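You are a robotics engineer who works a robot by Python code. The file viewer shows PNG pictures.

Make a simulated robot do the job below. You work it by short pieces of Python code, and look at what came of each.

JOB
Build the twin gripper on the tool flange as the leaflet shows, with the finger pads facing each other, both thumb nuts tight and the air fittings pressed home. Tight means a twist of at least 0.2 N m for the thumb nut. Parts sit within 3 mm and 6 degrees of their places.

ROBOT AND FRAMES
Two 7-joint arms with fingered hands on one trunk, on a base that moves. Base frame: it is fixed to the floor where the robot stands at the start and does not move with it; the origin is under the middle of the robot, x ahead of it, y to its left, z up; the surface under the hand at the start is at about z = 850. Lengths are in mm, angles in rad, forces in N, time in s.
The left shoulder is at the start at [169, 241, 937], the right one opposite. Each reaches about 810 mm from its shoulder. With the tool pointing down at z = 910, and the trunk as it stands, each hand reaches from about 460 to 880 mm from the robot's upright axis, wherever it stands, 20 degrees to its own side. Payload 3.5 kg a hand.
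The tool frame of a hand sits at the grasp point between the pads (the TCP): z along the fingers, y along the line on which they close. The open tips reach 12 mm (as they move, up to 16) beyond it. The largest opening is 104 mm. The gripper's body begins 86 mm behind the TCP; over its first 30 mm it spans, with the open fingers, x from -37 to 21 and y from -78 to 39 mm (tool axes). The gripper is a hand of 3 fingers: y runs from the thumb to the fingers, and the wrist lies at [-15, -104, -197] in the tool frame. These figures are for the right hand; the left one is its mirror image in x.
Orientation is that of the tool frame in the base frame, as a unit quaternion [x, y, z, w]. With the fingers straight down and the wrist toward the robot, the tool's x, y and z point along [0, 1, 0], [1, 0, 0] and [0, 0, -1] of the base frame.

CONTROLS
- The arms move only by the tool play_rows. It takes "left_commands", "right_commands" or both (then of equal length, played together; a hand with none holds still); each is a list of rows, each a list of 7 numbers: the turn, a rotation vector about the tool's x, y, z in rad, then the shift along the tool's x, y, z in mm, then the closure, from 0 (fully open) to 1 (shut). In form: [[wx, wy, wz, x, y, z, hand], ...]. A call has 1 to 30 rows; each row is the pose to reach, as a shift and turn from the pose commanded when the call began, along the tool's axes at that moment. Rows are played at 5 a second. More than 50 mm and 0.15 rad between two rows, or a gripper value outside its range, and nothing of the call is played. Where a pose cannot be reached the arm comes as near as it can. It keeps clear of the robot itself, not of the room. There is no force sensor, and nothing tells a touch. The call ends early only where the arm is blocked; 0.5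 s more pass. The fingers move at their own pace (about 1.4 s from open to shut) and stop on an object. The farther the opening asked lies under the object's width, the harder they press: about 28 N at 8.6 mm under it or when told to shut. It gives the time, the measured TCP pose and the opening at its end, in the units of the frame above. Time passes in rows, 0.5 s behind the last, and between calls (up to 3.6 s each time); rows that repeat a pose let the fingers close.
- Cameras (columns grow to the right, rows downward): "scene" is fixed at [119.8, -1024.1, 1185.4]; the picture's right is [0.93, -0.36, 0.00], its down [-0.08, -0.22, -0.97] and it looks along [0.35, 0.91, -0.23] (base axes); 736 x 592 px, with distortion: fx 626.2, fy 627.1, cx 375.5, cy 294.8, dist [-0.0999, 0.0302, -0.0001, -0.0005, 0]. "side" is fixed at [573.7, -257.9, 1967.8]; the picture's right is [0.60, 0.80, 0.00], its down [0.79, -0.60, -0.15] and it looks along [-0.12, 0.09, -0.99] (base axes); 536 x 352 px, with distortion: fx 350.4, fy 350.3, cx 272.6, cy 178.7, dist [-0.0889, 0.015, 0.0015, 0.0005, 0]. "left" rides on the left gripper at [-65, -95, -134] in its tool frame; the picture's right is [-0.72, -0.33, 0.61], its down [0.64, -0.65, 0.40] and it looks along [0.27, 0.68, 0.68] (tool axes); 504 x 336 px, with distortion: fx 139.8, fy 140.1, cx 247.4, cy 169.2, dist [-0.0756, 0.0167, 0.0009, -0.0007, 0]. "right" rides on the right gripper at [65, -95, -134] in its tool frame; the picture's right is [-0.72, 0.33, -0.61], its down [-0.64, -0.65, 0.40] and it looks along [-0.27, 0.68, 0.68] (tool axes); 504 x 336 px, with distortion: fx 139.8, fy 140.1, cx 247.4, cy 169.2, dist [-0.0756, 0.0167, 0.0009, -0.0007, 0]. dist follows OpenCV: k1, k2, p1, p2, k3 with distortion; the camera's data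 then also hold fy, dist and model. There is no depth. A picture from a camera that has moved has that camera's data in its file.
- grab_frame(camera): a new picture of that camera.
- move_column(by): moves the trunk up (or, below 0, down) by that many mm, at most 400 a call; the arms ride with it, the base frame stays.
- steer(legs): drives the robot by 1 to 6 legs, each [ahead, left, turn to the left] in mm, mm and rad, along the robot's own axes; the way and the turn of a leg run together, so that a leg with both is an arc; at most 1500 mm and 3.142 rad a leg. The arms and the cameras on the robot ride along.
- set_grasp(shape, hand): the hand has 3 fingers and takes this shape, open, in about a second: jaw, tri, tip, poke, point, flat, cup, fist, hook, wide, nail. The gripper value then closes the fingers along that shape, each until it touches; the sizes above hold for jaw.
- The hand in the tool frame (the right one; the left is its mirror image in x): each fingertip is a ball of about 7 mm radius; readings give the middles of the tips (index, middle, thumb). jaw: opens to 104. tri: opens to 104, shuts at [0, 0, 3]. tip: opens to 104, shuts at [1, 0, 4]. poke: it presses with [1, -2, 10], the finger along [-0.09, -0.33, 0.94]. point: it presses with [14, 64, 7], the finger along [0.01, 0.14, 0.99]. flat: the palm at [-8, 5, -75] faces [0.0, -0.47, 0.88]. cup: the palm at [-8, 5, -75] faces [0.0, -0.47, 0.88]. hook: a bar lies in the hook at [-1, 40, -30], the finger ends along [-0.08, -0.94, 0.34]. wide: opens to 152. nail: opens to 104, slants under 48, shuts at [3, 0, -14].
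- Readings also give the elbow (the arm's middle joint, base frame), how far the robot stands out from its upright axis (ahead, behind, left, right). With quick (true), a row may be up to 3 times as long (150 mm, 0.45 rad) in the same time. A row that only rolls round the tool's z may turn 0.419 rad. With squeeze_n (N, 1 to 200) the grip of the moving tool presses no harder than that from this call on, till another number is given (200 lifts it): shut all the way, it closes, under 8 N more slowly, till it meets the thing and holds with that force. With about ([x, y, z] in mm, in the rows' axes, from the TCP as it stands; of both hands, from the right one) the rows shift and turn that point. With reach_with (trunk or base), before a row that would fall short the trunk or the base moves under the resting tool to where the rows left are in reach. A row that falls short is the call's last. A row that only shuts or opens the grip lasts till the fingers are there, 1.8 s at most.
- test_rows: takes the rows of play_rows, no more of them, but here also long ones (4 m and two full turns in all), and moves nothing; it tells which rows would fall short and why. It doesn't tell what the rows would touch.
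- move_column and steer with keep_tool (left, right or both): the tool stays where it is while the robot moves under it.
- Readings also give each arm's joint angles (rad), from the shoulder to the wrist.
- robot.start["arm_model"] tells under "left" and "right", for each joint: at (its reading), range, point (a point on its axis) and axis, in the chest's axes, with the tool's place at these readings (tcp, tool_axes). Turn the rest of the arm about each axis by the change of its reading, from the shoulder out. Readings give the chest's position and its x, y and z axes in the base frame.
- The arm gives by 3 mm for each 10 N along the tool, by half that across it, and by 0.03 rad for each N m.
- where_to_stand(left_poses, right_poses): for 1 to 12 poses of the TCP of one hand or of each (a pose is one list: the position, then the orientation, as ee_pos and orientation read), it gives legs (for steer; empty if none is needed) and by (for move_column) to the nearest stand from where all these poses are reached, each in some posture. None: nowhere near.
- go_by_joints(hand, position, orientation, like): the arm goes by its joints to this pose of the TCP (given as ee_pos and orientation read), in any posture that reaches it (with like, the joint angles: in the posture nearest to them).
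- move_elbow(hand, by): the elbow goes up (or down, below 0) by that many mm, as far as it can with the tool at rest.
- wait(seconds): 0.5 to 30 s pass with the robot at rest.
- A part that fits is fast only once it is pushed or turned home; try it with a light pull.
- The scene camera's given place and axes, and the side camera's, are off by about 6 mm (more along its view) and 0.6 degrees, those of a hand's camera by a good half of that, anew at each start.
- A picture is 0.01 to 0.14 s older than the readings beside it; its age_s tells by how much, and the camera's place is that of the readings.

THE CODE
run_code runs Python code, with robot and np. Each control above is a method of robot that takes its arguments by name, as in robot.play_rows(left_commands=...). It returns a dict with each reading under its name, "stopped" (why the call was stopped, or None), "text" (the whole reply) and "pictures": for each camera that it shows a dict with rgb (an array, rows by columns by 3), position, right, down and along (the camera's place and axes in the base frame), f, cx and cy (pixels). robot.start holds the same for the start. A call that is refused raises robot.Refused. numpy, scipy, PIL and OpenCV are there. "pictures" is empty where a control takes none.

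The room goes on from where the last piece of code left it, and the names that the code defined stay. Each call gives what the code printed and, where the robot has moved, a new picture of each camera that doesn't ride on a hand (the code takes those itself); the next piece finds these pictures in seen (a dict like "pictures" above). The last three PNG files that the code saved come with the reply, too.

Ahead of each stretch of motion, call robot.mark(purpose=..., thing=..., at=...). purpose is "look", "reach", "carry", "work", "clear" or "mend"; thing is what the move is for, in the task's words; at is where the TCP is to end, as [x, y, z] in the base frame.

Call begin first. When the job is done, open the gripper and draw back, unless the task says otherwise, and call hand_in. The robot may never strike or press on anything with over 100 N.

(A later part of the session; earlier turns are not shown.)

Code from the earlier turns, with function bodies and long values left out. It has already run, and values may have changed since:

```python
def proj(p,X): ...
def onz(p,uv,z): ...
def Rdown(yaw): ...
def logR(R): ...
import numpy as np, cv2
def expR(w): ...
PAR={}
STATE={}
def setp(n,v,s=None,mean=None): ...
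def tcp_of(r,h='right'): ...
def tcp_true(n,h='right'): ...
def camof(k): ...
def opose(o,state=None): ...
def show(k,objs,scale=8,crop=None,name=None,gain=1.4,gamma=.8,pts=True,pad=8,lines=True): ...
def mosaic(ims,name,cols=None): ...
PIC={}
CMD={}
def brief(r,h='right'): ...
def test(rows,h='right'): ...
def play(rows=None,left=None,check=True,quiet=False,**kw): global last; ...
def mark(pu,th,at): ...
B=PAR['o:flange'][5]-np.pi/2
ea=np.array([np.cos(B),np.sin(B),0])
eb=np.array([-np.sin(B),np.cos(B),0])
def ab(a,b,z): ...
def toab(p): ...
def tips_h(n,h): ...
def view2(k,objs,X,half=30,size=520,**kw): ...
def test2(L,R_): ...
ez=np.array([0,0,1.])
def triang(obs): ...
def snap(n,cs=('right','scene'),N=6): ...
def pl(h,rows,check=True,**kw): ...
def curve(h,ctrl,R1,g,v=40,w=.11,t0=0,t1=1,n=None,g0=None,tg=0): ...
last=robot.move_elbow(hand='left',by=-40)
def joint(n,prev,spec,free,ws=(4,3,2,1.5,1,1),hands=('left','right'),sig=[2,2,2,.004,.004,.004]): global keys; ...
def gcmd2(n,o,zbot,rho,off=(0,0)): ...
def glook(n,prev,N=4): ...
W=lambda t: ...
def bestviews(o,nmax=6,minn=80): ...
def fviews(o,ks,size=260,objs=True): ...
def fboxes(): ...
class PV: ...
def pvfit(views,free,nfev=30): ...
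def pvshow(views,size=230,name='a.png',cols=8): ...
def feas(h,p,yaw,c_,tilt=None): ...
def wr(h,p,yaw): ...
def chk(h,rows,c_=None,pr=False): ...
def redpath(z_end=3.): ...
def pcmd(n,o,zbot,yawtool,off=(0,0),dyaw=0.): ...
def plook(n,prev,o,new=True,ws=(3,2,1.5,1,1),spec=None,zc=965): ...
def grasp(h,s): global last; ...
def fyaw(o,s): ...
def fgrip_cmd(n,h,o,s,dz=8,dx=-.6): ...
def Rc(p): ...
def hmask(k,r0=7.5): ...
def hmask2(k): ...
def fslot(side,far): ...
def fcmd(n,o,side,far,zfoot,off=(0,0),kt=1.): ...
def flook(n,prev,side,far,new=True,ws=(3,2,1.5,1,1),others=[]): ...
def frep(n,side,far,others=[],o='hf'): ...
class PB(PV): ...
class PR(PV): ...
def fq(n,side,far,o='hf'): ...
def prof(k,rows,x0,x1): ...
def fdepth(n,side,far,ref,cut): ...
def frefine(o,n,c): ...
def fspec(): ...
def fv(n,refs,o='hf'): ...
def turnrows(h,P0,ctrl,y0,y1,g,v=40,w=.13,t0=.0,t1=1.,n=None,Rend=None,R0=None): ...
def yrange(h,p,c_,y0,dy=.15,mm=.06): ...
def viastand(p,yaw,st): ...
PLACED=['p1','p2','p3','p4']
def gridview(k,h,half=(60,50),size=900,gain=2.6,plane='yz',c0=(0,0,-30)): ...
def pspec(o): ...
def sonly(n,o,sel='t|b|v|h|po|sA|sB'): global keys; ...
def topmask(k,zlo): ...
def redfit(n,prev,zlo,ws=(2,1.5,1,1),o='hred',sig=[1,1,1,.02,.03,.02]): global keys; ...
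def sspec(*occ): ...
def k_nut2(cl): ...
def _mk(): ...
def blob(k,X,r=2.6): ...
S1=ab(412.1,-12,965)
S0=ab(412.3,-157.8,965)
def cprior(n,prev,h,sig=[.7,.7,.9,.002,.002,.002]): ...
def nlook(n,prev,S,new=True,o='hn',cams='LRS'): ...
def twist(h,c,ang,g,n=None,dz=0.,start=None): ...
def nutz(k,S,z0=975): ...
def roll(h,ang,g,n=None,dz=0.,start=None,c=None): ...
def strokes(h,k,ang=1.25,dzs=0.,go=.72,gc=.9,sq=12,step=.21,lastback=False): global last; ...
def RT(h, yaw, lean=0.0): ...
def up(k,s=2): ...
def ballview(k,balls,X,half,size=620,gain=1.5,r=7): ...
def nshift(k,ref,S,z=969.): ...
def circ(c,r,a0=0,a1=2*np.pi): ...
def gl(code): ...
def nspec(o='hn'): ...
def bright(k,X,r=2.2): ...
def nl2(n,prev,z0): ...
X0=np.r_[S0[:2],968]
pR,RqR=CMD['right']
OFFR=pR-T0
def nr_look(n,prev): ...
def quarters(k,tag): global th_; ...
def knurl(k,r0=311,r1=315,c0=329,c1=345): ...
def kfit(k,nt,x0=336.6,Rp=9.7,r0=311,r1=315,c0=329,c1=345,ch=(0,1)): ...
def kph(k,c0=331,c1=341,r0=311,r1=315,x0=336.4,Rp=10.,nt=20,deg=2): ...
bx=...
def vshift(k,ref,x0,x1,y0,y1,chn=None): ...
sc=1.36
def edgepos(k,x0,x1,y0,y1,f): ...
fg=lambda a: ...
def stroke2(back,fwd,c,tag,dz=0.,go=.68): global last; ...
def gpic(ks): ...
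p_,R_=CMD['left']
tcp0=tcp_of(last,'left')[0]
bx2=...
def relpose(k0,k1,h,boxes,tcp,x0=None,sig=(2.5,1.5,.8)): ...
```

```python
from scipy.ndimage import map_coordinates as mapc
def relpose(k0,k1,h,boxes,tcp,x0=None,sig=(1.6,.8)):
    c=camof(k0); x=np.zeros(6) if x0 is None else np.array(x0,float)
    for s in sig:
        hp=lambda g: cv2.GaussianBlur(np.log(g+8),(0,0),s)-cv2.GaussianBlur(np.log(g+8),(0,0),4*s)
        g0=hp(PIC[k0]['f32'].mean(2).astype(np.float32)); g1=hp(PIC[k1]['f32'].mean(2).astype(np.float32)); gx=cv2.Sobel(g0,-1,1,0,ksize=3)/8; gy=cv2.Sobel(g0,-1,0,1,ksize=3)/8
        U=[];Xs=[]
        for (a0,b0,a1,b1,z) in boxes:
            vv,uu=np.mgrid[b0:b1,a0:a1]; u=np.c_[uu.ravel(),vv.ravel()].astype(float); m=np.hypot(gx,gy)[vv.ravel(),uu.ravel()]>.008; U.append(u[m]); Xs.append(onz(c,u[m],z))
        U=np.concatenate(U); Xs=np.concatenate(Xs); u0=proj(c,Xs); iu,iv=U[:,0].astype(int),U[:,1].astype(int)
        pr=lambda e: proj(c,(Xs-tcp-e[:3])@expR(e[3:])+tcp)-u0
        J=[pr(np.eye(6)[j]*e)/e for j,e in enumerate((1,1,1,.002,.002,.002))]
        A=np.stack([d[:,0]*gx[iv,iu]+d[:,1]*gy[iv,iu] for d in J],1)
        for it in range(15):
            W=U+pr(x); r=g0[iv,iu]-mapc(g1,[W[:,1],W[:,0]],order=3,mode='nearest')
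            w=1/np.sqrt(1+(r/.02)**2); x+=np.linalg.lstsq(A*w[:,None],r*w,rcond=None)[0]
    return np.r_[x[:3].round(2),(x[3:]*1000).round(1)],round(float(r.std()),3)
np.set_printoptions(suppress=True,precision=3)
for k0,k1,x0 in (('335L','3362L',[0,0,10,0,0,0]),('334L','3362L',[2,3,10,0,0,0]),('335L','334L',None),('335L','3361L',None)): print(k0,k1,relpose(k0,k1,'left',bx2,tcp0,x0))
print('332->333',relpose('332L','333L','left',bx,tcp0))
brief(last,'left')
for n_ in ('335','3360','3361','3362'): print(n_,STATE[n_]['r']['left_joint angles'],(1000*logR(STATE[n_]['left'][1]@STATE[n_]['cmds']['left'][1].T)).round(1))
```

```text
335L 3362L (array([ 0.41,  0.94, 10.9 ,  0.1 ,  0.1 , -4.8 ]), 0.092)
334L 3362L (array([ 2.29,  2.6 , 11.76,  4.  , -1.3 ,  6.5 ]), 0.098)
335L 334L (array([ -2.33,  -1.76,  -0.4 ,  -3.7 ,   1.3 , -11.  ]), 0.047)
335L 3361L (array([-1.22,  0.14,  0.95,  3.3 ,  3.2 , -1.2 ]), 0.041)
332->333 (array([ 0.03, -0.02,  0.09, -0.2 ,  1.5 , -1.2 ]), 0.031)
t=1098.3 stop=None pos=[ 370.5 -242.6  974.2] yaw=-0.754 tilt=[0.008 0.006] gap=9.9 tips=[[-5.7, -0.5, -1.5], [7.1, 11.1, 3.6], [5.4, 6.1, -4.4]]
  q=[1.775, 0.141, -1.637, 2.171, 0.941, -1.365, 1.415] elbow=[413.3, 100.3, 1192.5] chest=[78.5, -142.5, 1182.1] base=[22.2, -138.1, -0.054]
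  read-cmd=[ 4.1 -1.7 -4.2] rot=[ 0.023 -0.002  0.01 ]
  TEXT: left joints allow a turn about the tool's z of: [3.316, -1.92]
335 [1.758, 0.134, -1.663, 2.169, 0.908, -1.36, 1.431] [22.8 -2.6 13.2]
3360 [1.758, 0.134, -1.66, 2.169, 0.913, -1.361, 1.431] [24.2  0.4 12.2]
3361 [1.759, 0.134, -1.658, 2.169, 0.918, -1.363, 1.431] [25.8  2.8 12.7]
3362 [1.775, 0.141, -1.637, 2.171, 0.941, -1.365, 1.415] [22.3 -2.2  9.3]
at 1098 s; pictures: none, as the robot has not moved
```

```python
FR=opose('fitR')[0].copy(); FL=opose('fitL')[0].copy()
p_,R_=CMD['left']; Rf=expR([-.028,0,0])@Rdown(B-.8); hov=FR+24*ez-np.array([2,-2,0])
pre=[(p_+6*ez,R_,.76)]; sv_=CMD['left']; CMD['left']=pre[-1][:2]
rowsL=pre+curve('left',[p_+75*ez,ab(412,0,1040),hov+150*ez+15*eb,hov],Rf,.74,v=36,t0=.2,t1=.8); CMD['left']=sv_
def bR(a,b,z): return np.r_[S0[:2],z]+a*ea+b*eb+OFFR
pR=bR(24,-7,963.5)
rowsR=[(CMD['right'][0],RqR,0)]*3+curve('right',[bR(32,-40,1003),bR(27,-7,995),pR],RqR,0,v=20)
n_=max(len(rowsL),len(rowsR))
for a_,b_ in zip(rowsL+[rowsL[-1]]*9,rowsR+[rowsR[-1]]*(n_-len(rowsR))): print(toab(a_[0]).round(),toab(b_[0]-OFFR).round())
chk('left',rowsL); chk('right',rowsR); print(test2(rowsL+[rowsL[-1]]*(n_-len(rowsL)),rowsR+[rowsR[-1]]*(n_-len(rowsR))))
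```

```text
[ 409. -157.  984.] [ 465. -281. 1003.]
[ 409. -154. 1000.] [ 465. -281. 1003.]
[ 410. -129. 1022.] [ 465. -281. 1003.]
[ 410.  -98. 1032.] [ 463. -271. 1003.]
[ 410.  -65. 1036.] [ 458. -252. 1002.]
[ 410.  -32. 1038.] [ 454. -233. 1002.]
[ 410.    1. 1035.] [ 449. -214. 1000.]
[ 410.   33. 1028.] [ 445. -195.  996.]
[ 410.   62. 1014.] [ 441. -177.  988.]
[410.  85. 991.] [ 437. -166.  973.]
[410.  97. 960.] [ 436. -165.  964.]
[410.  99. 927.] [ 436. -165.  964.]
[410.  98. 911.] [ 436. -165.  964.]
left 13 steps [32.98  0.04] err 0.0 marg 0.08 shelf 82 q [ 1.23  1.19 -1.32  2.35  1.17 -0.89  0.23] elbow [ 168.  404. 1120.]
right 11 steps [19.71  0.  ] err 0.0 marg 0.27 shelf 468 q [ 1.46  1.04 -1.27  2.24  1.64 -1.2  -0.26] elbow [ 376. -571. 1142.]
True
at 1098 s; pictures: scene, side
```

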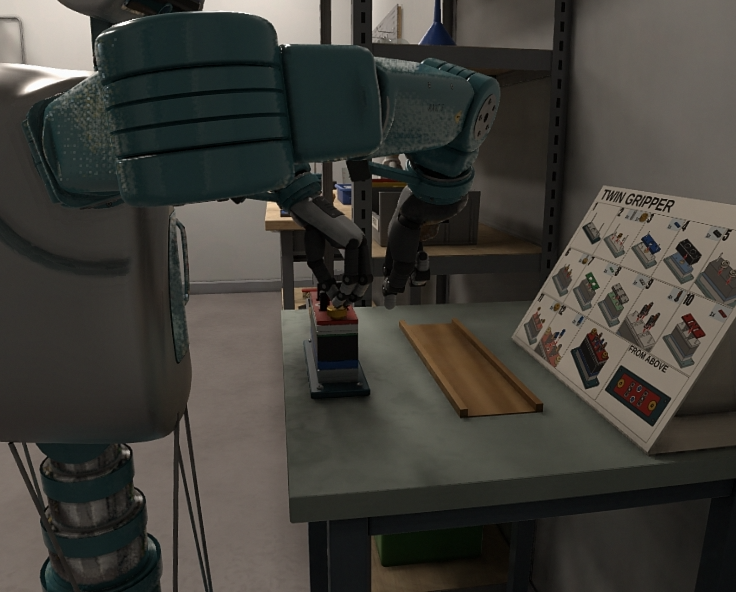

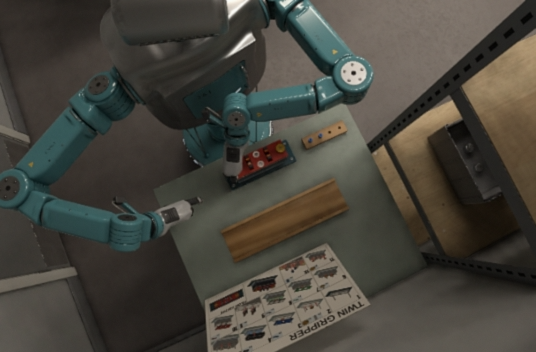

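```python
mark('reach','thumb nut (right hand), air fitting (left hand)',pR)
play(rowsR,left=rowsL,check=False,quiet=True,squeeze_n=8); brief(last,'left'); brief(last)
snap('337',('left','right','scene'),N=16); n='337'
cprior(n,'324','right',[1.5,1.5,1.5,.004,.004,.004]); cprior(n,'312','left',[3,3,3,.006,.006,.005])
joint(n,None,nspec('nr')+[('R','nr','ot|in|ob|os')],[],ws=(3,2,1.5,1))
print('index',(toab(tips_h(n,'right')[0])-toab(S0)).round(1),'gauge %.3f %.3f'%(sc*edgepos(n+'S',320,356,332,338,fg).mean(),sc*edgepos(n+'S',320,356,322,328,lambda a:a[...,1]+a[...,2]).mean()),kph('337S',330,342,deg=3),nutz('337S',S0,968))
mosaic([view2(n+'L',['fitR','fitL','holder'],FR+8*ez,half=40,size=620,pts=False,gain=1.5),view2(n+'R',['nr','red'],X0+8*ea,half=30,size=620,pts=False,gain=1.3),view2(n+'S',['nr'],X0+8*ea,half=24,size=620,pts=False,gain=1.9)],'a.png',3)
```

```text
t=1101.6 stop=None pos=[421.7   8.2 910.4] yaw=-1.005 tilt=[-0.007 -0.004] gap=26.4 tips=[[-8.8, 20.6, 3.9], [9.4, 20.4, 4.3], [0.5, -21.6, 2.8]]
  q=[1.473, 1.171, -1.606, 2.332, 1.148, -0.822, 0.304] elbow=[262.1, 355.0, 1146.8] chest=[76.8, -142.3, 1186.0] base=[22.2, -138.2, -0.054]
  read-cmd=[ 0.5 -0.  -0.2] rot=[0.024 0.007 0.009]
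  TEXT: left joints allow a turn about the tool's z of: [3.491, -0.524] | right joints allow a turn about the tool's z of: [0.698, -3.142]
t=1101.6 stop=None pos=[ 390.4 -316.7  970.8] yaw=1.356 tilt=[-0.017 -0.117] gap=0.2 tips=[[13.9, 63.0, 0.3], [-9.6, -7.4, -57.3], [16.9, 31.0, -27.0]]
  q=[1.883, 1.042, -1.789, 2.248, 1.716, -0.944, -0.262] elbow=[244.7, -639.6, 1207.2] chest=[76.8, -142.3, 1186.0] base=[22.2, -138.2, -0.054]
  read-cmd=[-1.7  3.  -0.1] rot=[ 0.002 -0.004 -0.016]
  TEXT: left joints allow a turn about the tool's z of: [3.491, -0.524] | right joints allow a turn about the tool's z of: [0.698, -3.142]
left n [ 0.409 -1.955  3.594  0.022  0.04   0.003] true-cmd [ 1.  -1.8  3.8]
right n [-0.414 -1.03   0.327 -0.01  -0.002 -0.007] true-cmd [-2.2  2.2  0.1]
index [22.9 -6.9 -2.3] gauge 3.280 4.010 [3.54 3.64 0.52] 966.26
at 1102 s; pictures: scene, side, a.png
```

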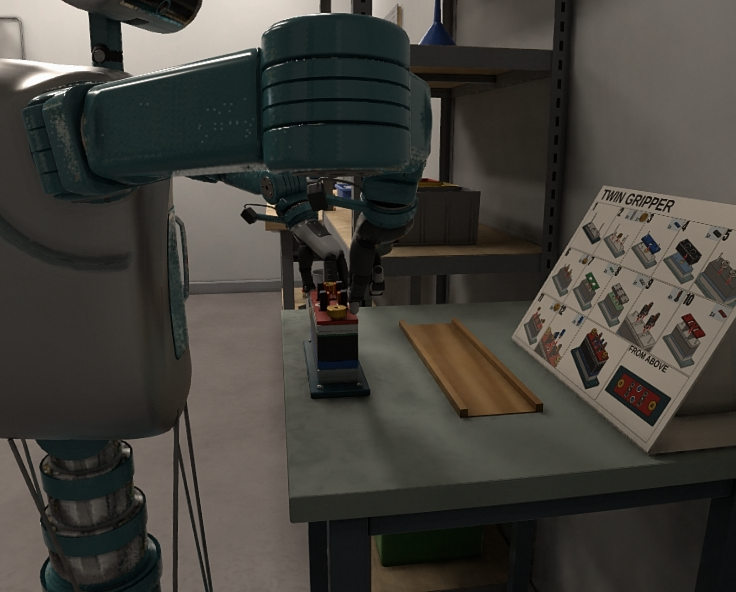

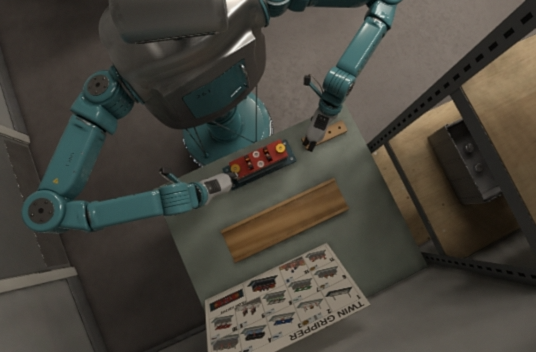

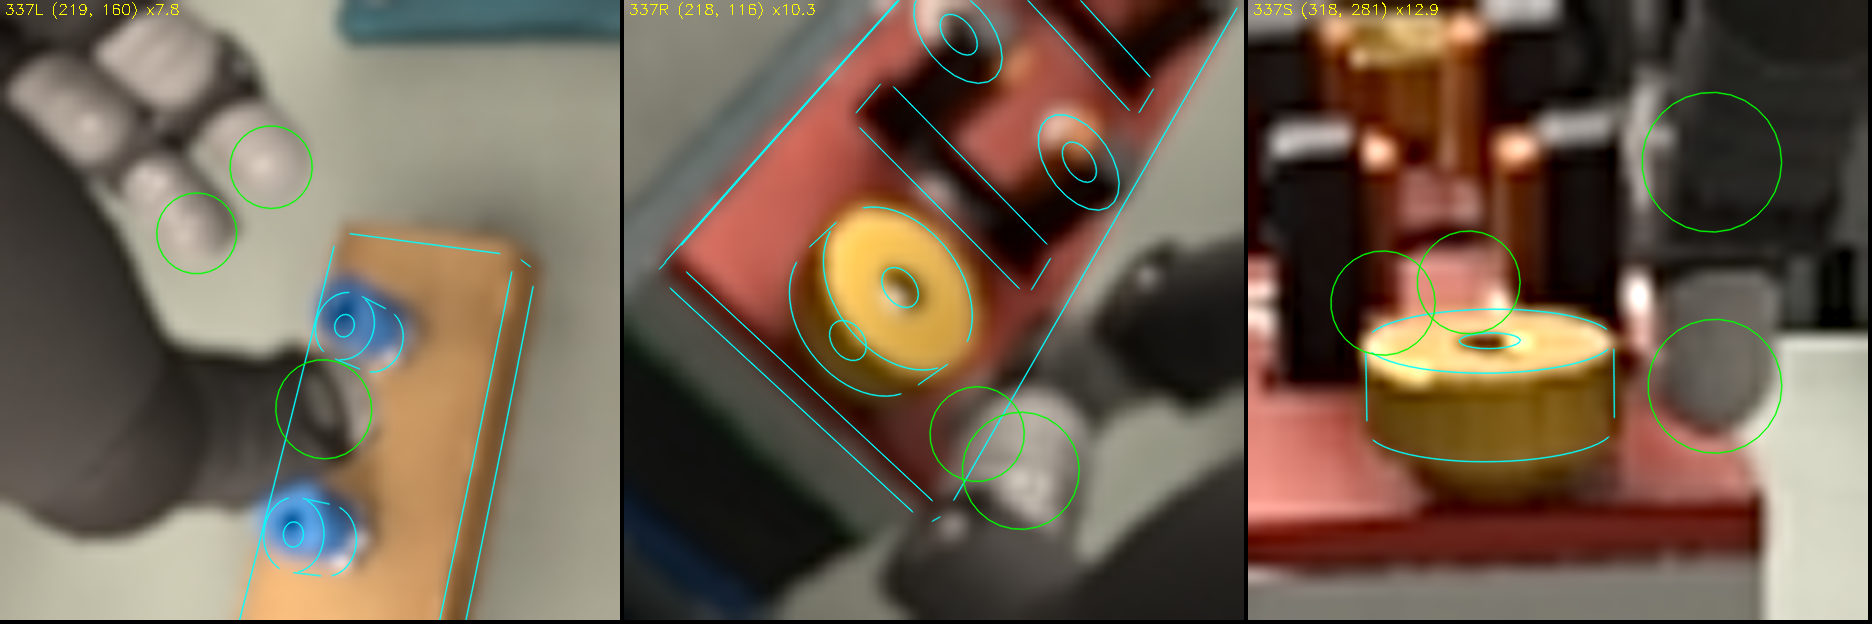

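```python
e0=toab(tcp_of(last,'right')[0])-toab(CMD['right'][0]); TIP0=np.array(last['right_fingertips'][0]); DD=PAR['n:337:right'].copy(); c0_=np.array(last['chest position'])
def rstate(tag):
    p,R=tcp_of(last,'right'); df=np.array(last['right_fingertips'][0])-TIP0; da=toab(p)-toab(CMD['right'][0])-e0
    ball=p+DD[:3]+expR(DD[3:])@R@np.array(last['right_fingertips'][0]); bb=toab(ball)-toab(S0)
    snap(tag,('scene','right'),N=16)
    print(tag,'finger',df.round(1),'arm',da.round(1),'rot',(1000*logR(R@CMD['right'][1].T)).round(),'chest',toab(np.array(last['chest position'])-c0_).round(1),'ball',bb.round(1),'angle',round(np.degrees(np.arctan2(bb[1],bb[0]))),'gauge %.3f %.3f'%(sc*edgepos(tag+'S',320,356,332,338,fg).mean(),sc*edgepos(tag+'S',320,356,322,328,lambda a:a[...,1]+a[...,2]).mean()))
    return da,bb
mark('work','thumb nut',bR(5,-7,961.7)); tags=[]
for i,xs in enumerate(((21,17,13),(10.5,8.5),(6.5,4.5))):
    play([(bR(x,-6.5,961.7),RqR,0) for x in xs],quiet=True,check=False); da,bb=rstate('338%d'%i); tags.append('338%d'%i)
    if np.linalg.norm(da[:2])>6.5 or bb[0]<8: break
gpic(['337']+tags)
```

```text
3380 finger [-3.1 -1.1  0.2] arm [ 3.5 -1.  -0.7] rot [  6.  -5. -28.] chest [ 0.5 -0.1 -0.1] ball [19.3 -8.6 -4.6] angle -24 gauge 3.292 4.001
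3381 finger [-4.1 -1.3 -0.9] arm [ 5.9 -0.5  0.3] rot [  3. -11. -42.] chest [-0.2 -0.5 -0.3] ball [19.1 -8.1 -2.6] angle -23 gauge 3.291 3.996
3382 finger [-3.7 -2.3  1.6] arm [ 8.6 -2.9 -1.7] rot [  3. -14. -52.] chest [ 0.2 -0.7 -0.3] ball [ 18.  -11.7  -7. ] angle -33 gauge 3.295 3.991
at 1104 s; pictures: scene, side, a.png
```

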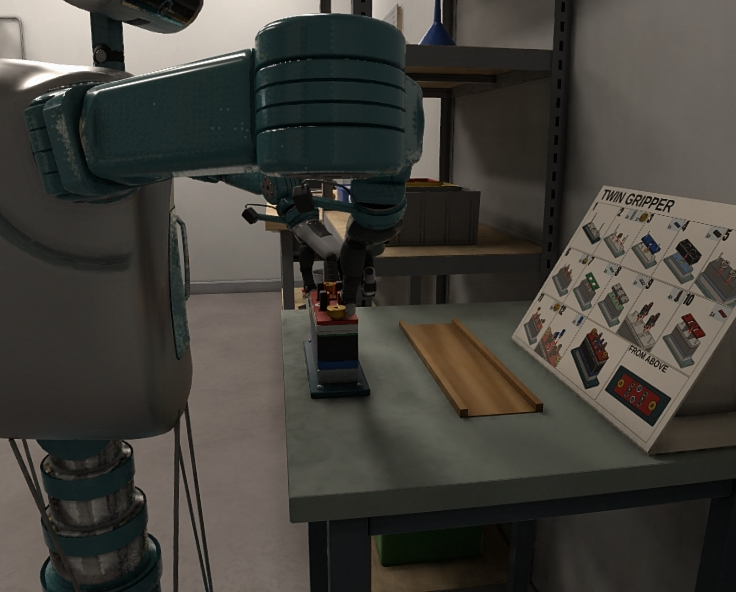

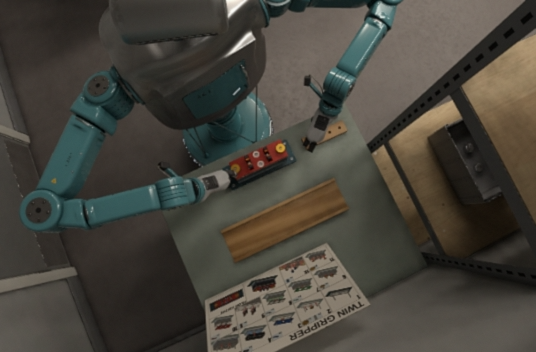

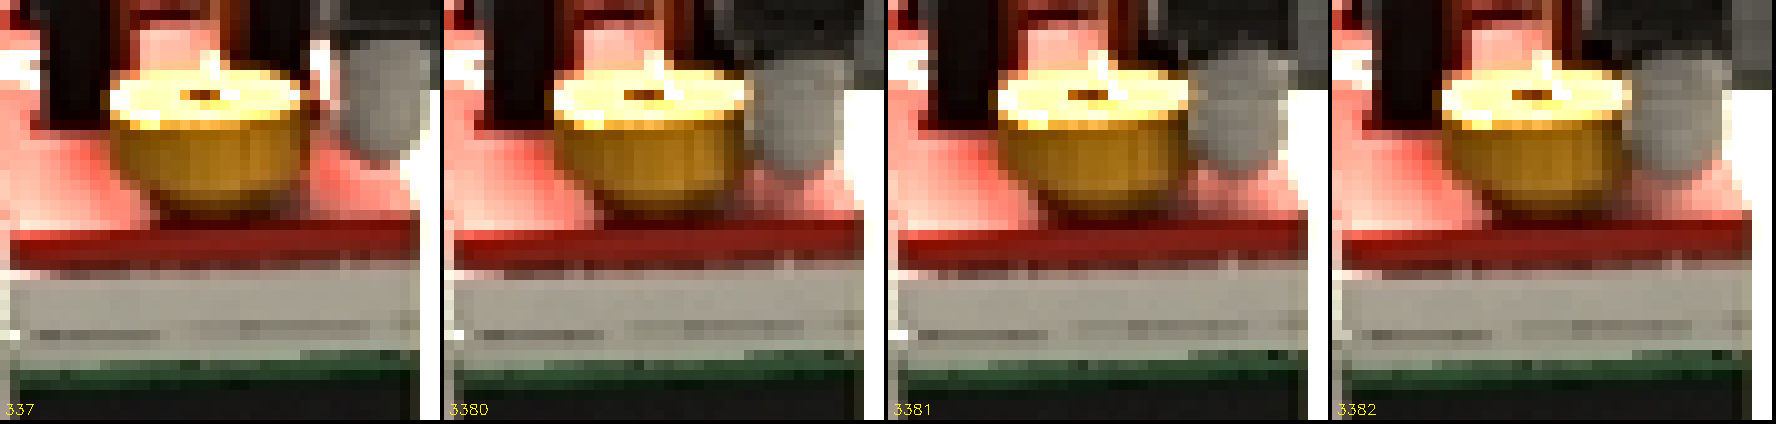

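```python
mark('work','thumb nut',bR(4.5,-17,961.7)); tags=[]
for i,ys in enumerate(((-8.5,-10),(-12,-13.5),(-15.5,-17))):
    play([(bR(4.8,y,962.),RqR,0) for y in ys],quiet=True,check=False); da,bb=rstate('339%d'%i); tags.append('339%d'%i)
    if np.linalg.norm(da[:2])>10.5 or bb[0]<9: break
gpic(['3382']+tags)
```

```text
3390 finger [-0.8  1.2 -1.4] arm [10.5 -2.2 -0.7] rot [ -1. -14. -58.] chest [ 1.2 -0.3  0.8] ball [ 17.8 -10.5  -3.5] angle -31 gauge 3.278 3.999
at 1105 s; pictures: scene, side, a.png
```

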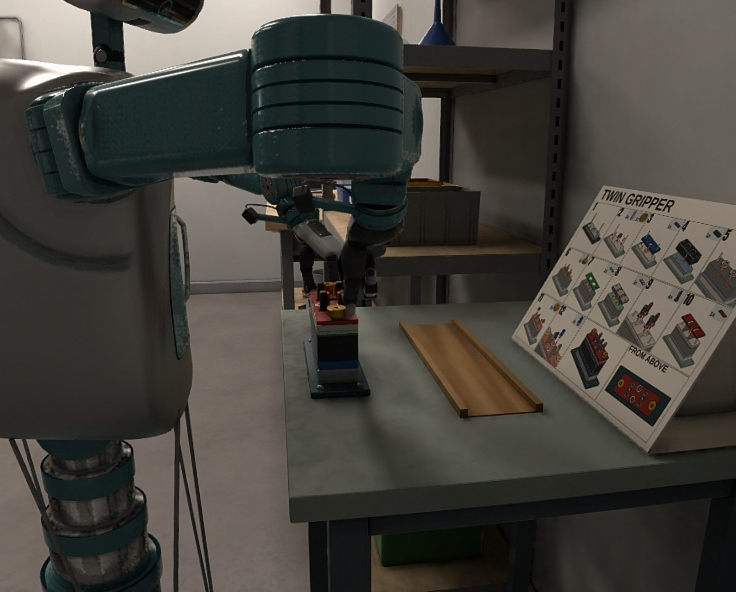

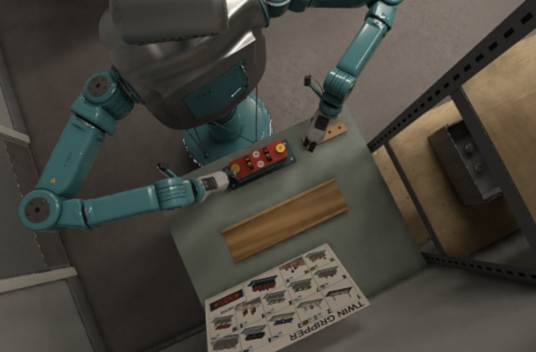

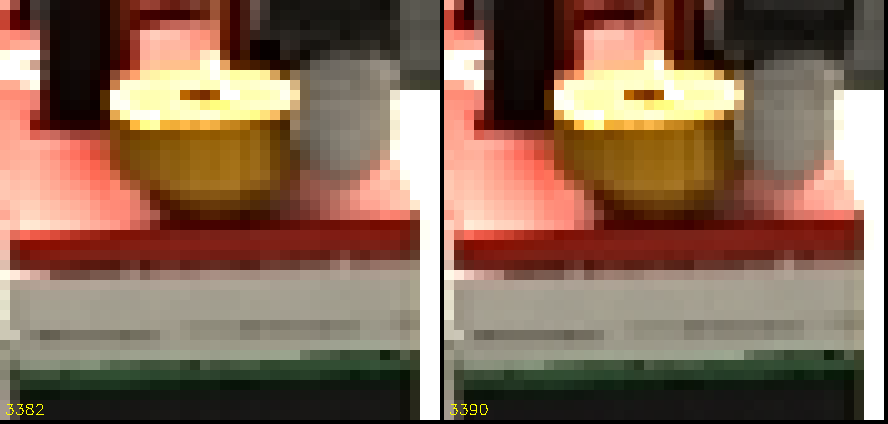

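```python
tags=[]
for i,ys in enumerate((((6.5,-12),(7,-14)),((7.3,-16),(7.6,-18)))):
    play([(bR(x,y,962.),RqR,0) for x,y in ys],quiet=True,check=False); da,bb=rstate('340%d'%i); tags.append('340%d'%i)
    if np.linalg.norm(da[:2])>11 or bb[0]<11: break
gpic(['3390']+tags)
print([kph(k+'S',330,341,deg=3) for k in ['337','3380','3381','3382','3390']+tags])
```

```text
3400 finger [ 0.8  4.5 -1.9] arm [10.6 -0.3 -2.7] rot [ -3. -14. -64.] chest [ 1.3 -0.2  0.7] ball [19.  -9.2 -5.6] angle -26 gauge 3.273 3.969
3401 finger [ 0.8  4.3 -1.9] arm [ 8.5  1.1 -2.4] rot [ -3. -14. -64.] chest [2.2 0.8 1.8] ball [ 17.5 -12.   -5.2] angle -34 gauge 3.279 4.002
[array([2.22, 3.6 , 0.51]), array([2.6 , 3.53, 0.55]), array([2.42, 3.86, 0.56]), array([2.79, 3.92, 0.56]), array([2.23, 4.24, 0.42]), array([2.39, 4.19, 0.63]), array([2.02, 4.45, 0.63])]
at 1107 s; pictures: scene, side, a.png
```

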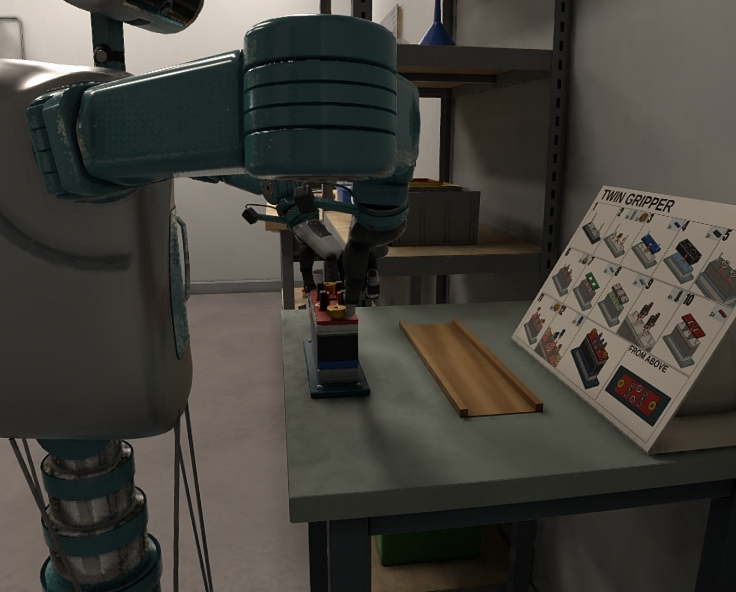

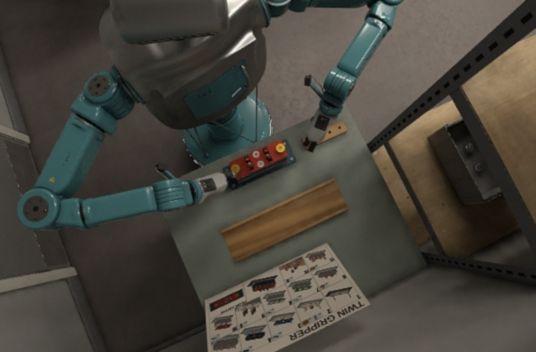

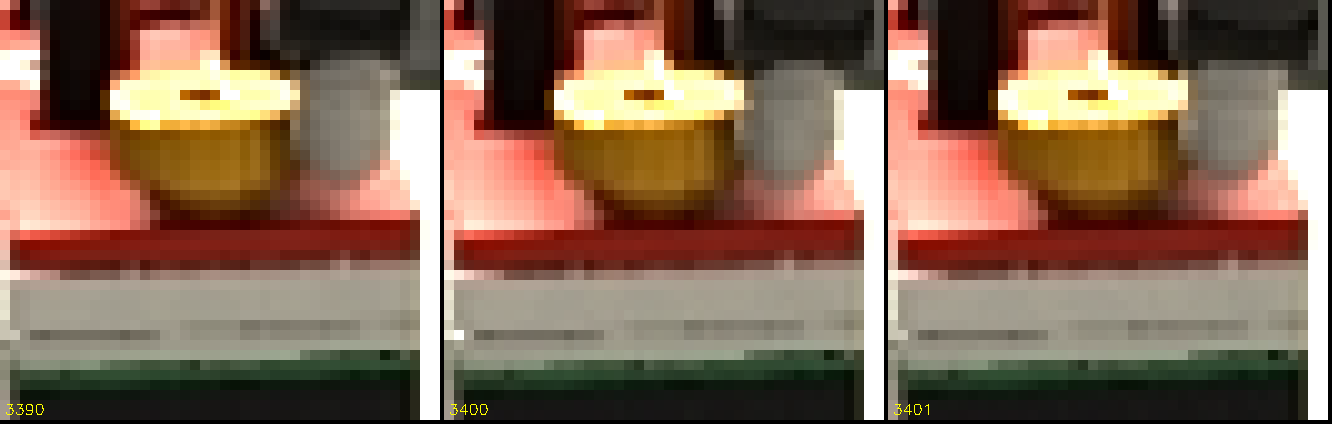

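```python
rows=[(bR(x,y,z),RqR,0) for x,y,z in ((12,-17,962),(18,-16,962),(23,-16,964),(27,-19,978),(31,-27,996),(33,-33,1005))]
mark('clear','thumb nut',rows[-1][0]); pl('right',rows)
snap('341',('left','right','scene'),N=12); n='341'
print('gauge %.3f'%(sc*edgepos(n+'S',320,356,332,338,fg).mean()),kph('341S',330,341,deg=3),nutz('341S',S0,968),nutz('341S',S1,968))
cprior(n,'337','right',[1.5,1.5,1.5,.004,.004,.004]); setp('n:341:left',np.array([0,-1,3,.005,.005,.002]),[3,3,2,.008,.008,.005])
joint(n,None,[('L','holder','t','fitR','fitL'),('L','fitR','ot|in|os'),('L','fitL','ot|in|os'),('L','flange','Bt|Bb','grey','black','red'),('R','red','t|po','nr','nl',*PLACED),('R','nr','ot|in|ob|os'),('R','flange','Bt|Bb','grey','black','red')],[],ws=(4,3,2,1.5,1))
tp,tR=tcp_true(n,'left'); print('fitR in tool',(tR.T@(FR-tp)).round(1),tR[:2,2].round(3))
mosaic([show(n+'L',['fitR','fitL','holder','flange','red'],2.4,crop=(170,20,504,336),pts=True),view2(n+'L',['fitR','fitL','holder'],FR+0*ez,half=26,size=620,pts=True,gain=1.5)],'a.png',2)
```

```text
t=1108.8 stop=None pos=[ 393.  -345.  1011.2] yaw=1.356 tilt=[-0.014 -0.113] gap=96.1 tips=[[13.7, 62.9, 0.3], [-9.6, -7.4, -57.3], [16.9, 31.0, -27.0]]
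  q=[1.936, 1.129, -1.695, 2.218, 1.869, -1.072, -0.372] elbow=[219.4, -651.5, 1215.7] chest=[74.9, -142.3, 1186.6] base=[22.2, -138.2, -0.054]
  read-cmd=[-2.4  2.  -1.2] rot=[ 0.006 -0.006 -0.016]
  TEXT: right joints allow a turn about the tool's z of: [0.698, -3.142]
gauge 3.283 [2.06 2.97 0.55] 965.34 966.61
left n [ 0.76  -0.304  3.424  0.001  0.029  0.005] true-cmd [1.8 0.3 4.3]
right n [-1.005  1.276  1.376 -0.011 -0.001 -0.004] true-cmd [-2.4  2.8 -0.4]
fitR in tool [-0.2  2.4 28.3] [-0.033 -0.005]
at 1109 s; pictures: scene, side, a.png
```

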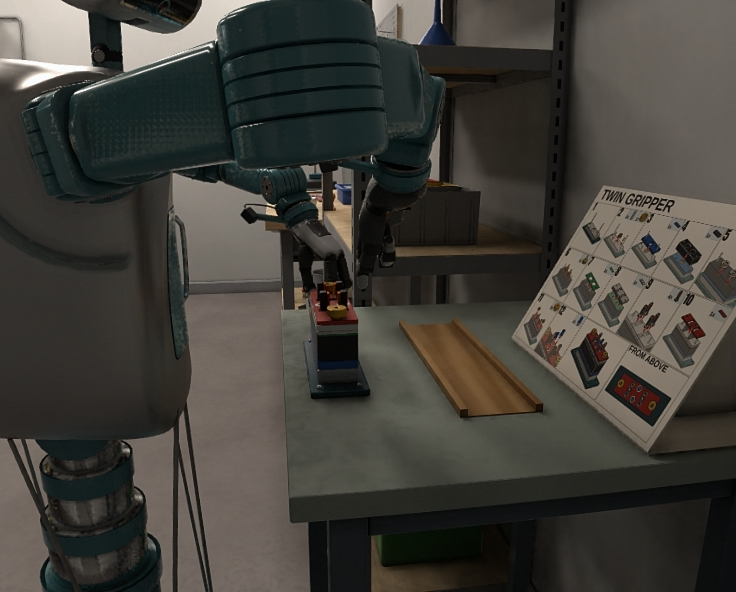

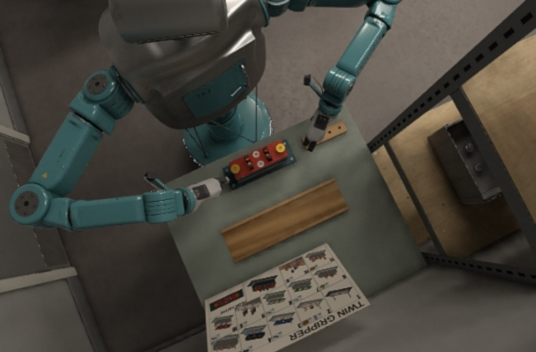

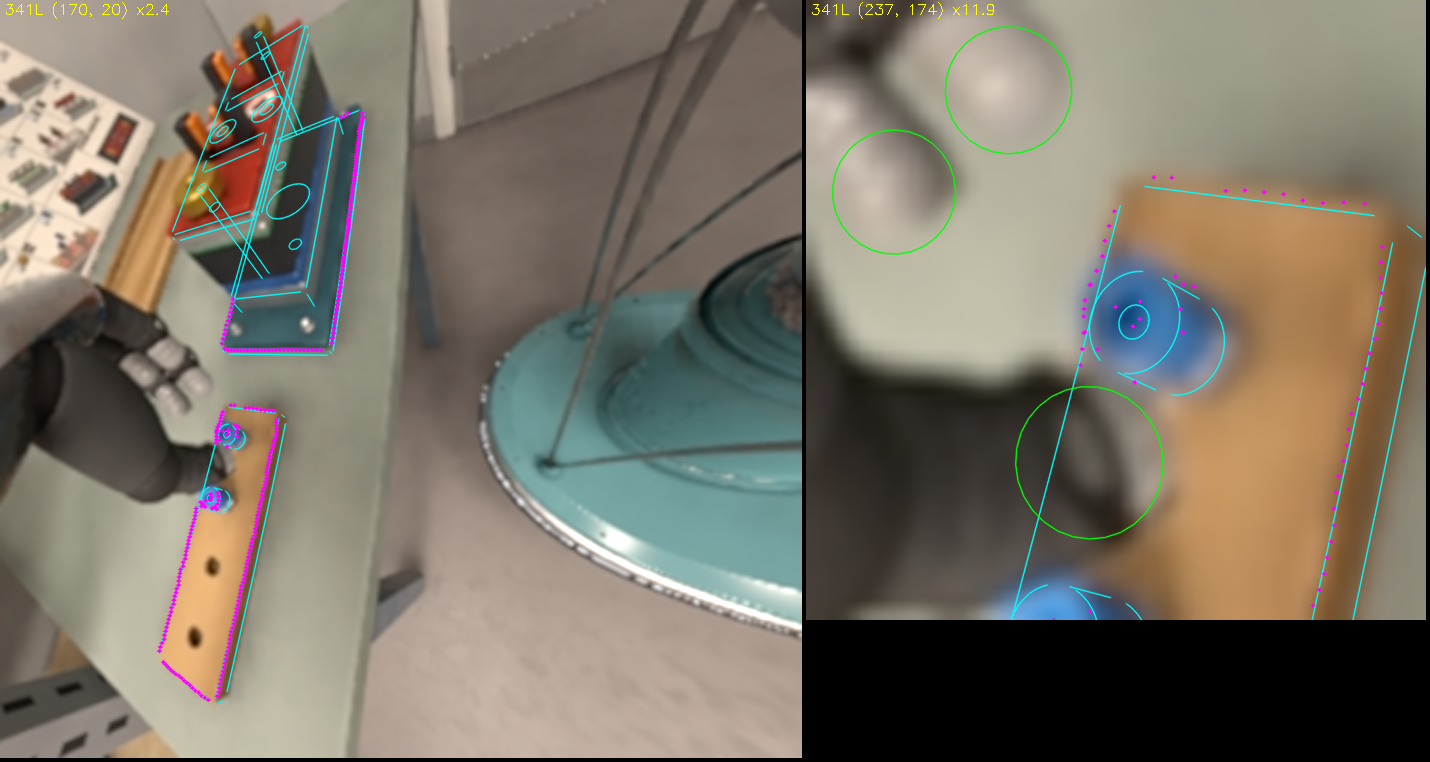

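```python
joint(n,None,[('L','holder','t','fitR','fitL')],[],hands=('left',),ws=(2,1.5,1))
tp,tR=tcp_true(n,'left')
for o,Xf in (('fitR',FR),('fitL',FL)):
    u=blob(n+'L',Xf,2.); Xb=onz(camof(n+'L'),np.array([u]),Xf[2])[0]; print(o,u,proj(camof(n+'L'),Xf)[0],(toab(Xb)-toab(Xf)).round(1),'in tool',(tR.T@(Xb-tp)).round(1))
print(tR[:2,2].round(3))
p_,R_=CMD['left']; Rq=expR(.6*np.cross(tR[:,2],-ez))@R_
u=blob(n+'L',FR,2.); Xb=onz(camof(n+'L'),np.array([u]),FR[2])[0]
pq=p_+np.r_[(Xb-tp)[:2],0]-R_@np.array([0,-1.,0])-17*ez; print(pq-p_)
mark('reach','air fitting',pq-12*ez); pl('left',[(pq+8*ez,Rq,.74),(pq,Rq,.74)])
snap('342',('left','scene'),N=12); n='342'; cprior(n,'341','left',[1,1,1,.004,.004,.003]); cprior(n,'341','right')
joint(n,None,[('L','holder','t','fitR','fitL')],[],hands=('left',),ws=(2,1.5,1))
tp,tR=tcp_true(n,'left')
for o,Xf in (('fitR',FR),('fitL',FL)):
    u=blob(n+'L',Xf,2.); Xb=onz(camof(n+'L'),np.array([u]),Xf[2])[0]; Xt=triang([(m+'L',blob(m+'L',Xf,2.)) for m in ('341','342')]); print(o,(toab(Xb)-toab(Xf)).round(1),'in tool',(tR.T@(Xb-tp)).round(1),'triang',(toab(Xt)-toab(Xf)).round(1))
print(tR[:2,2].round(3))
mosaic([view2(n+'L',['fitR','fitL','holder'],FR,half=40,size=700,pts=True,gain=1.5),view2(n+'L',[],FR,half=40,size=700,lines=False,gain=1.5)],'a.png',2)
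```

```text
left n [ 1.108 -0.211  1.142  0.007  0.016  0.004] true-cmd [2.2 0.4 2. ]
fitR [263.32  199.925] [263.61  199.852] [0.4 0.2 0. ] in tool [-0.6  2.4 26. ]
fitL [256.504 226.935] [256.817 226.909] [0.4 0.1 0. ] in tool [ 24.6 -23.1  25.8]
[-0.02   0.001]
[  0.805  -3.171 -16.976]
t=1109.6 stop=None pos=[422.8   5.2 894.4] yaw=-1.008 tilt=[ 0.002 -0.008] gap=26.4 tips=[[-8.8, 20.6, 3.9], [9.4, 20.4, 4.3], [0.5, -21.6, 2.8]]
  q=[1.426, 1.155, -1.62, 2.316, 1.075, -0.791, 0.325] elbow=[264.6, 352.6, 1140.6] chest=[75.0, -142.3, 1186.6] base=[22.2, -138.2, -0.054]
  read-cmd=[0.8 0.2 0.8] rot=[0.021 0.01  0.007]
  TEXT: left joints allow a turn about the tool's z of: [3.665, -2.269]
left n [1.046 0.146 0.807 0.007 0.015 0.009] true-cmd [1.8 1.1 1.8]
fitR [ 0.6 -0.1  0. ] in tool [-0.   0.1  8.8] triang [-0.3  0.2  1.1]
fitL [ 0.6 -0.1  0. ] in tool [ 25.3 -25.3   8.5] triang [-0.1 -0.1  0.9]
[-0.012 -0.001]
at 1110 s; pictures: scene, side, a.png
```

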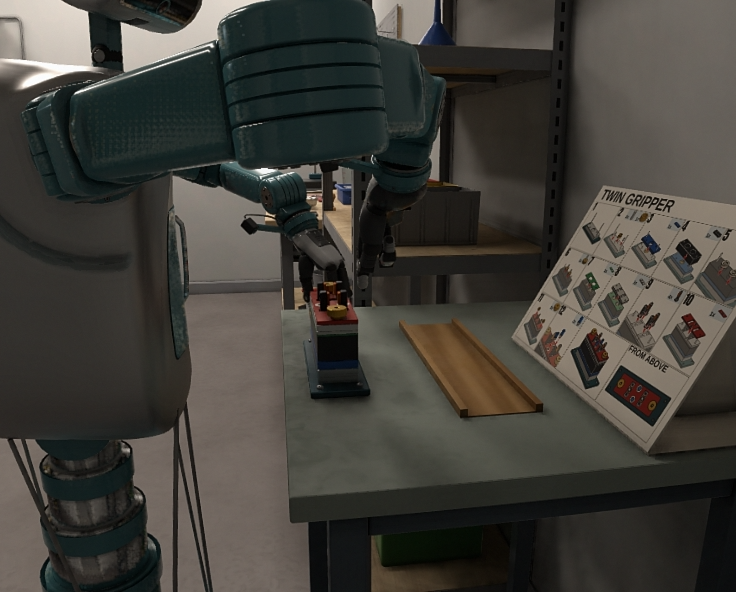

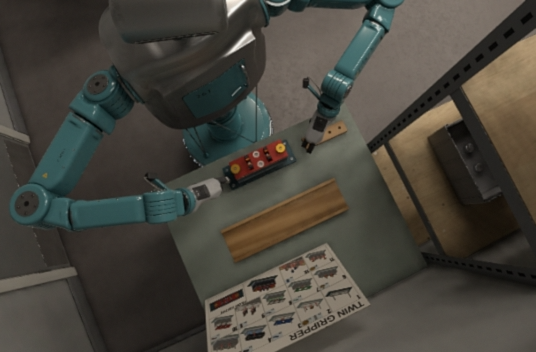

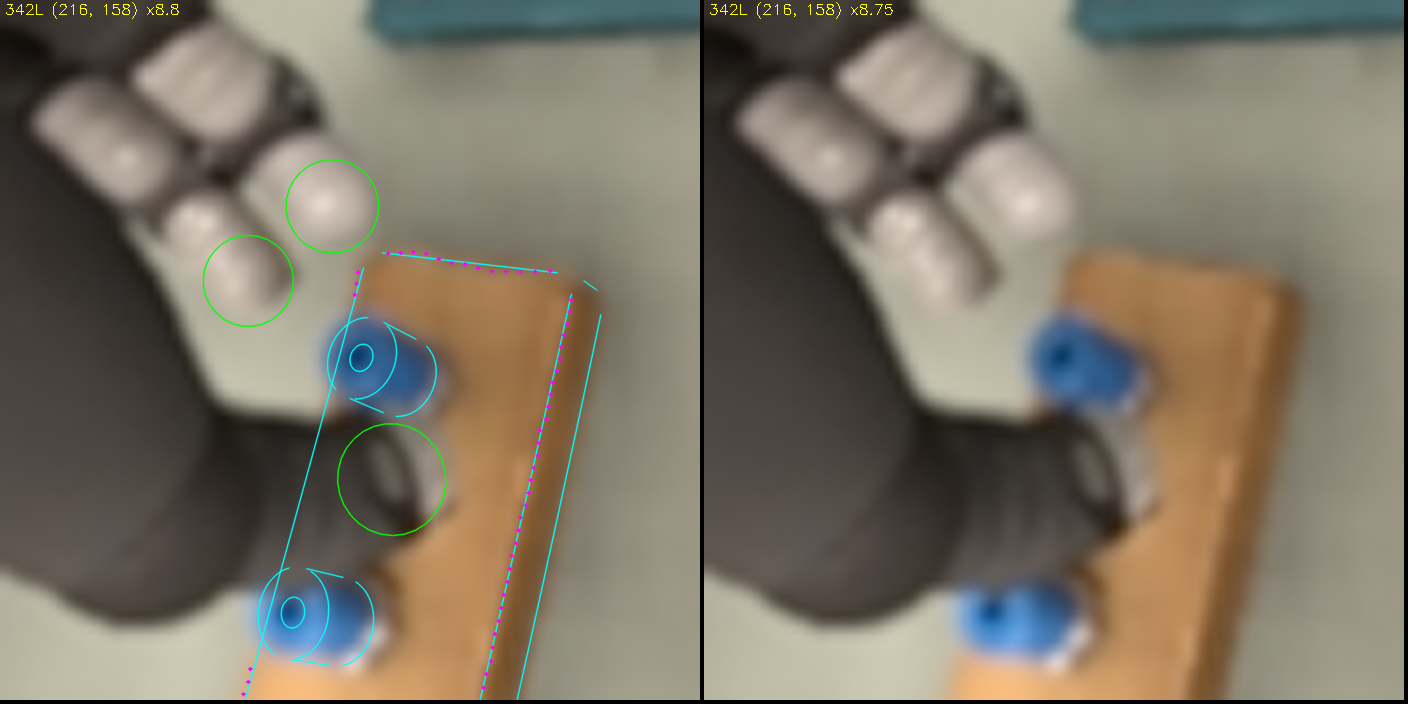

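```python
p_,R_=CMD['left']; pq=p_+R_@np.array([-.5,-1.2,0])-10.4*ez; Rq=expR(.5*np.cross(tR[:,2],-ez))@R_
mark('reach','air fitting',pq)
pl('left',[(pq+5*ez,Rq,.74),(pq+1*ez,Rq,.76),(pq,Rq,.78),(pq,Rq,1.)],squeeze_n=8)
snap('343',('left','scene'),N=12); n='343'; cprior(n,'342','left',[1,1,1,.003,.003,.003]); cprior(n,'342','right')
joint(n,None,[('L','holder','t','fitR','fitL')],[],hands=('left',),ws=(2,1.5,1))
tp,tR=tcp_true(n,'left'); u=blob(n+'L',FR,2.); Xb=onz(camof(n+'L'),np.array([u]),FR[2]+.5)[0]; print(u,(toab(Xb)-toab(FR)).round(1),'in tool',(tR.T@(Xb-tp)).round(1),tR[:2,2].round(3))
mosaic([view2(n+'L',['fitR','fitL','holder'],FR,half=30,size=700,pts=False,gain=1.5),view2(n+'L',[],FR,half=30,size=700,lines=False,gain=1.5)],'a.png',2)
```

```text
t=1111.6 stop=None pos=[422.7   5.7 883.7] yaw=-1.005 tilt=[ 0.012 -0.011] gap=4.2 tips=[[-8.7, 5.2, 3.9], [8.8, 7.9, 4.0], [0.1, -14.0, 2.5]]
  q=[1.393, 1.155, -1.628, 2.311, 1.023, -0.766, 0.337] elbow=[262.7, 349.9, 1136.9] chest=[75.0, -142.3, 1186.5] base=[22.2, -138.2, -0.054]
  read-cmd=[ 1.7 -0.1  0.5] rot=[0.017 0.007 0.01 ]
  TEXT: left joints allow a turn about the tool's z of: [3.665, -2.269]
left n [0.975 0.644 1.401 0.01  0.02  0.01 ] true-cmd [1.6 0.2 1.9]
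[251.768 198.918] [-2.3  3.   0.5] in tool [ 1.2 -3.6 -2. ] [-0.008 -0.001]
at 1112 s; pictures: scene, side, a.png
```

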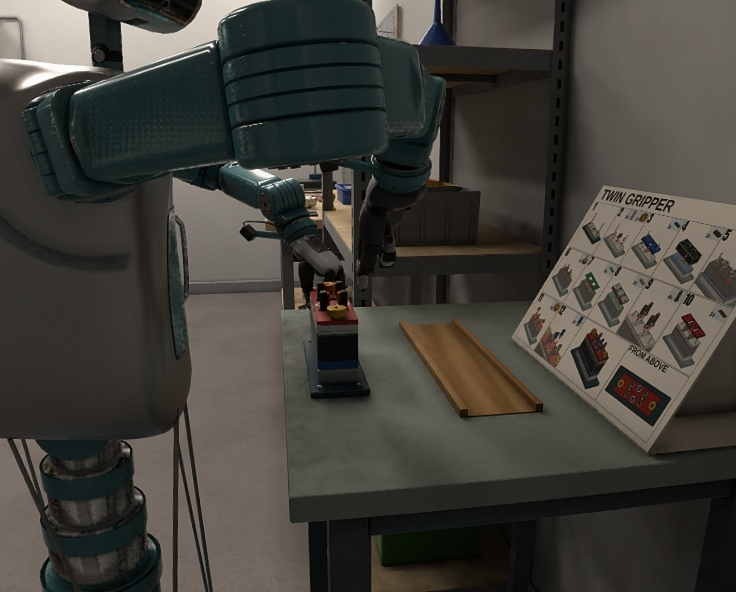

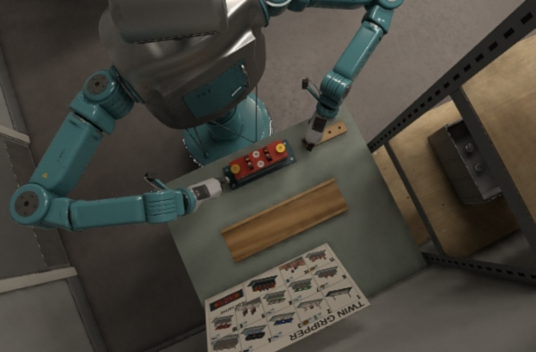

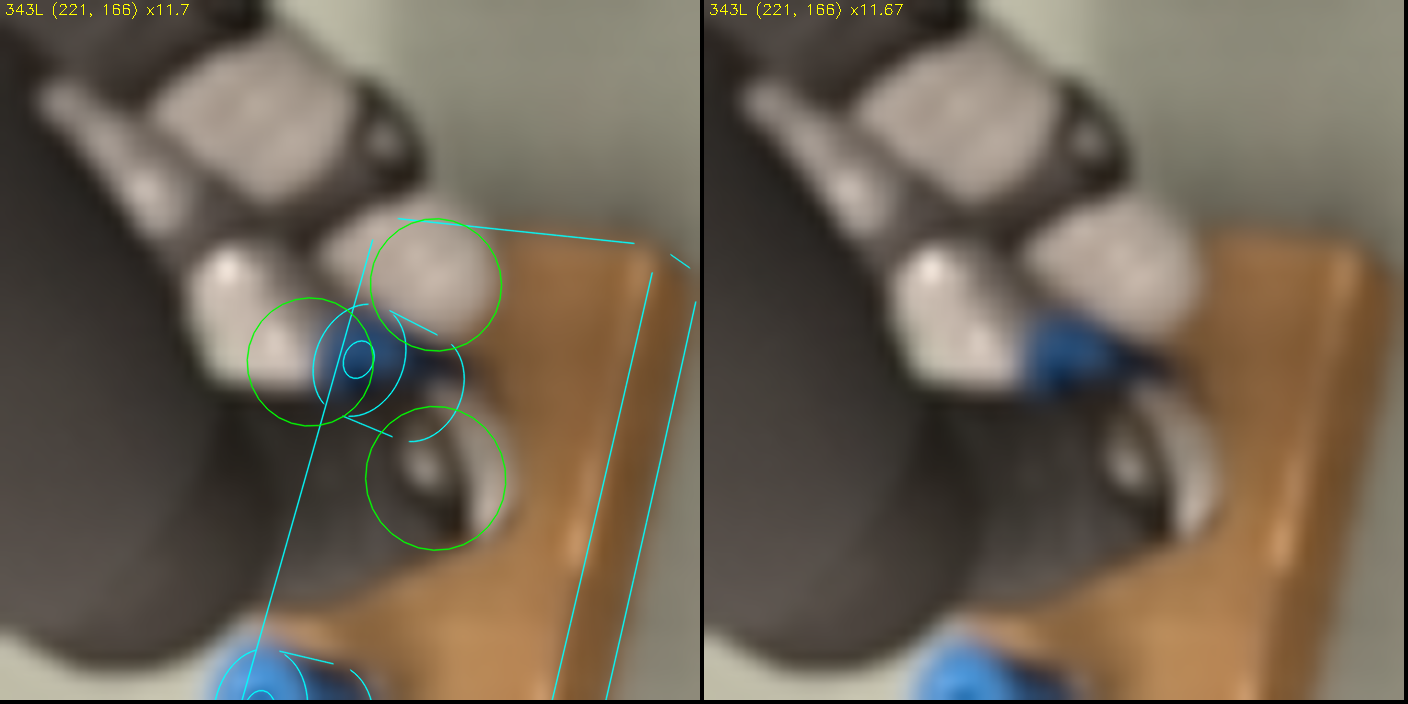

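```python
rp,rR=opose('red'); v_=PAR['d:red'][2]; PF=rp+rR@np.array([0,-v_,0]); PN=rp+rR@np.array([0,v_,0])
if toab(PF)[0]<toab(PN)[0]: PF,PN=PN,PF
print(toab(PF),toab(PN),PAR['d:red'])
p_,R_=CMD['left']; Rp_=expR([-.022,-.008,0])@Rdown(B+0.)
hov=np.r_[PF[:2],1012.]+np.array([-1.5,2,1.])
r1=[(p_+z*ez,R_,1.) for z in (3,9,18)]
r2=turnrows('left',r1[-1][0],[p_+190*ez,ab(420,30,1050),hov+40*ez+15*eb,hov],B-.8,B+0.,1.,v=32,R0=R_,Rend=Rp_,t0=.3,t1=.95)
rows=r1+r2
for r in rows: print(toab(r[0]).round(),round(np.arctan2(r[1][1,1],r[1][0,1])-B,2))
chk('left',rows); print(test(rows,'left'))
```

```text
[429.5 -85.4 950.8] [397.3 -85.5 951.2] [42.084 13.483 16.077  9.991  4.21 ]
[410.  95. 886.] -0.8
[410.  95. 892.] -0.8
[410.  95. 901.] -0.8
[410.  95. 916.] -0.8
[410.  93. 945.] -0.8
[411.  89. 974.] -0.8
[ 412.   79. 1002.] -0.74
[ 414.   62. 1026.] -0.62
[ 417.   37. 1041.] -0.49
[ 420.    8. 1046.] -0.37
[ 423.  -21. 1045.] -0.25
[ 426.  -50. 1038.] -0.12
[ 427.  -75. 1025.] 0.0
[ 428.  -84. 1013.] 0.0
left 14 steps [29.43  0.12] err 0.0 marg 0.06 shelf 94 q [ 2.03  0.23 -1.72  2.26  1.12 -1.51  1.93] elbow [ 360.  205. 1272.]
True
at 1112 s; pictures: scene, side
```

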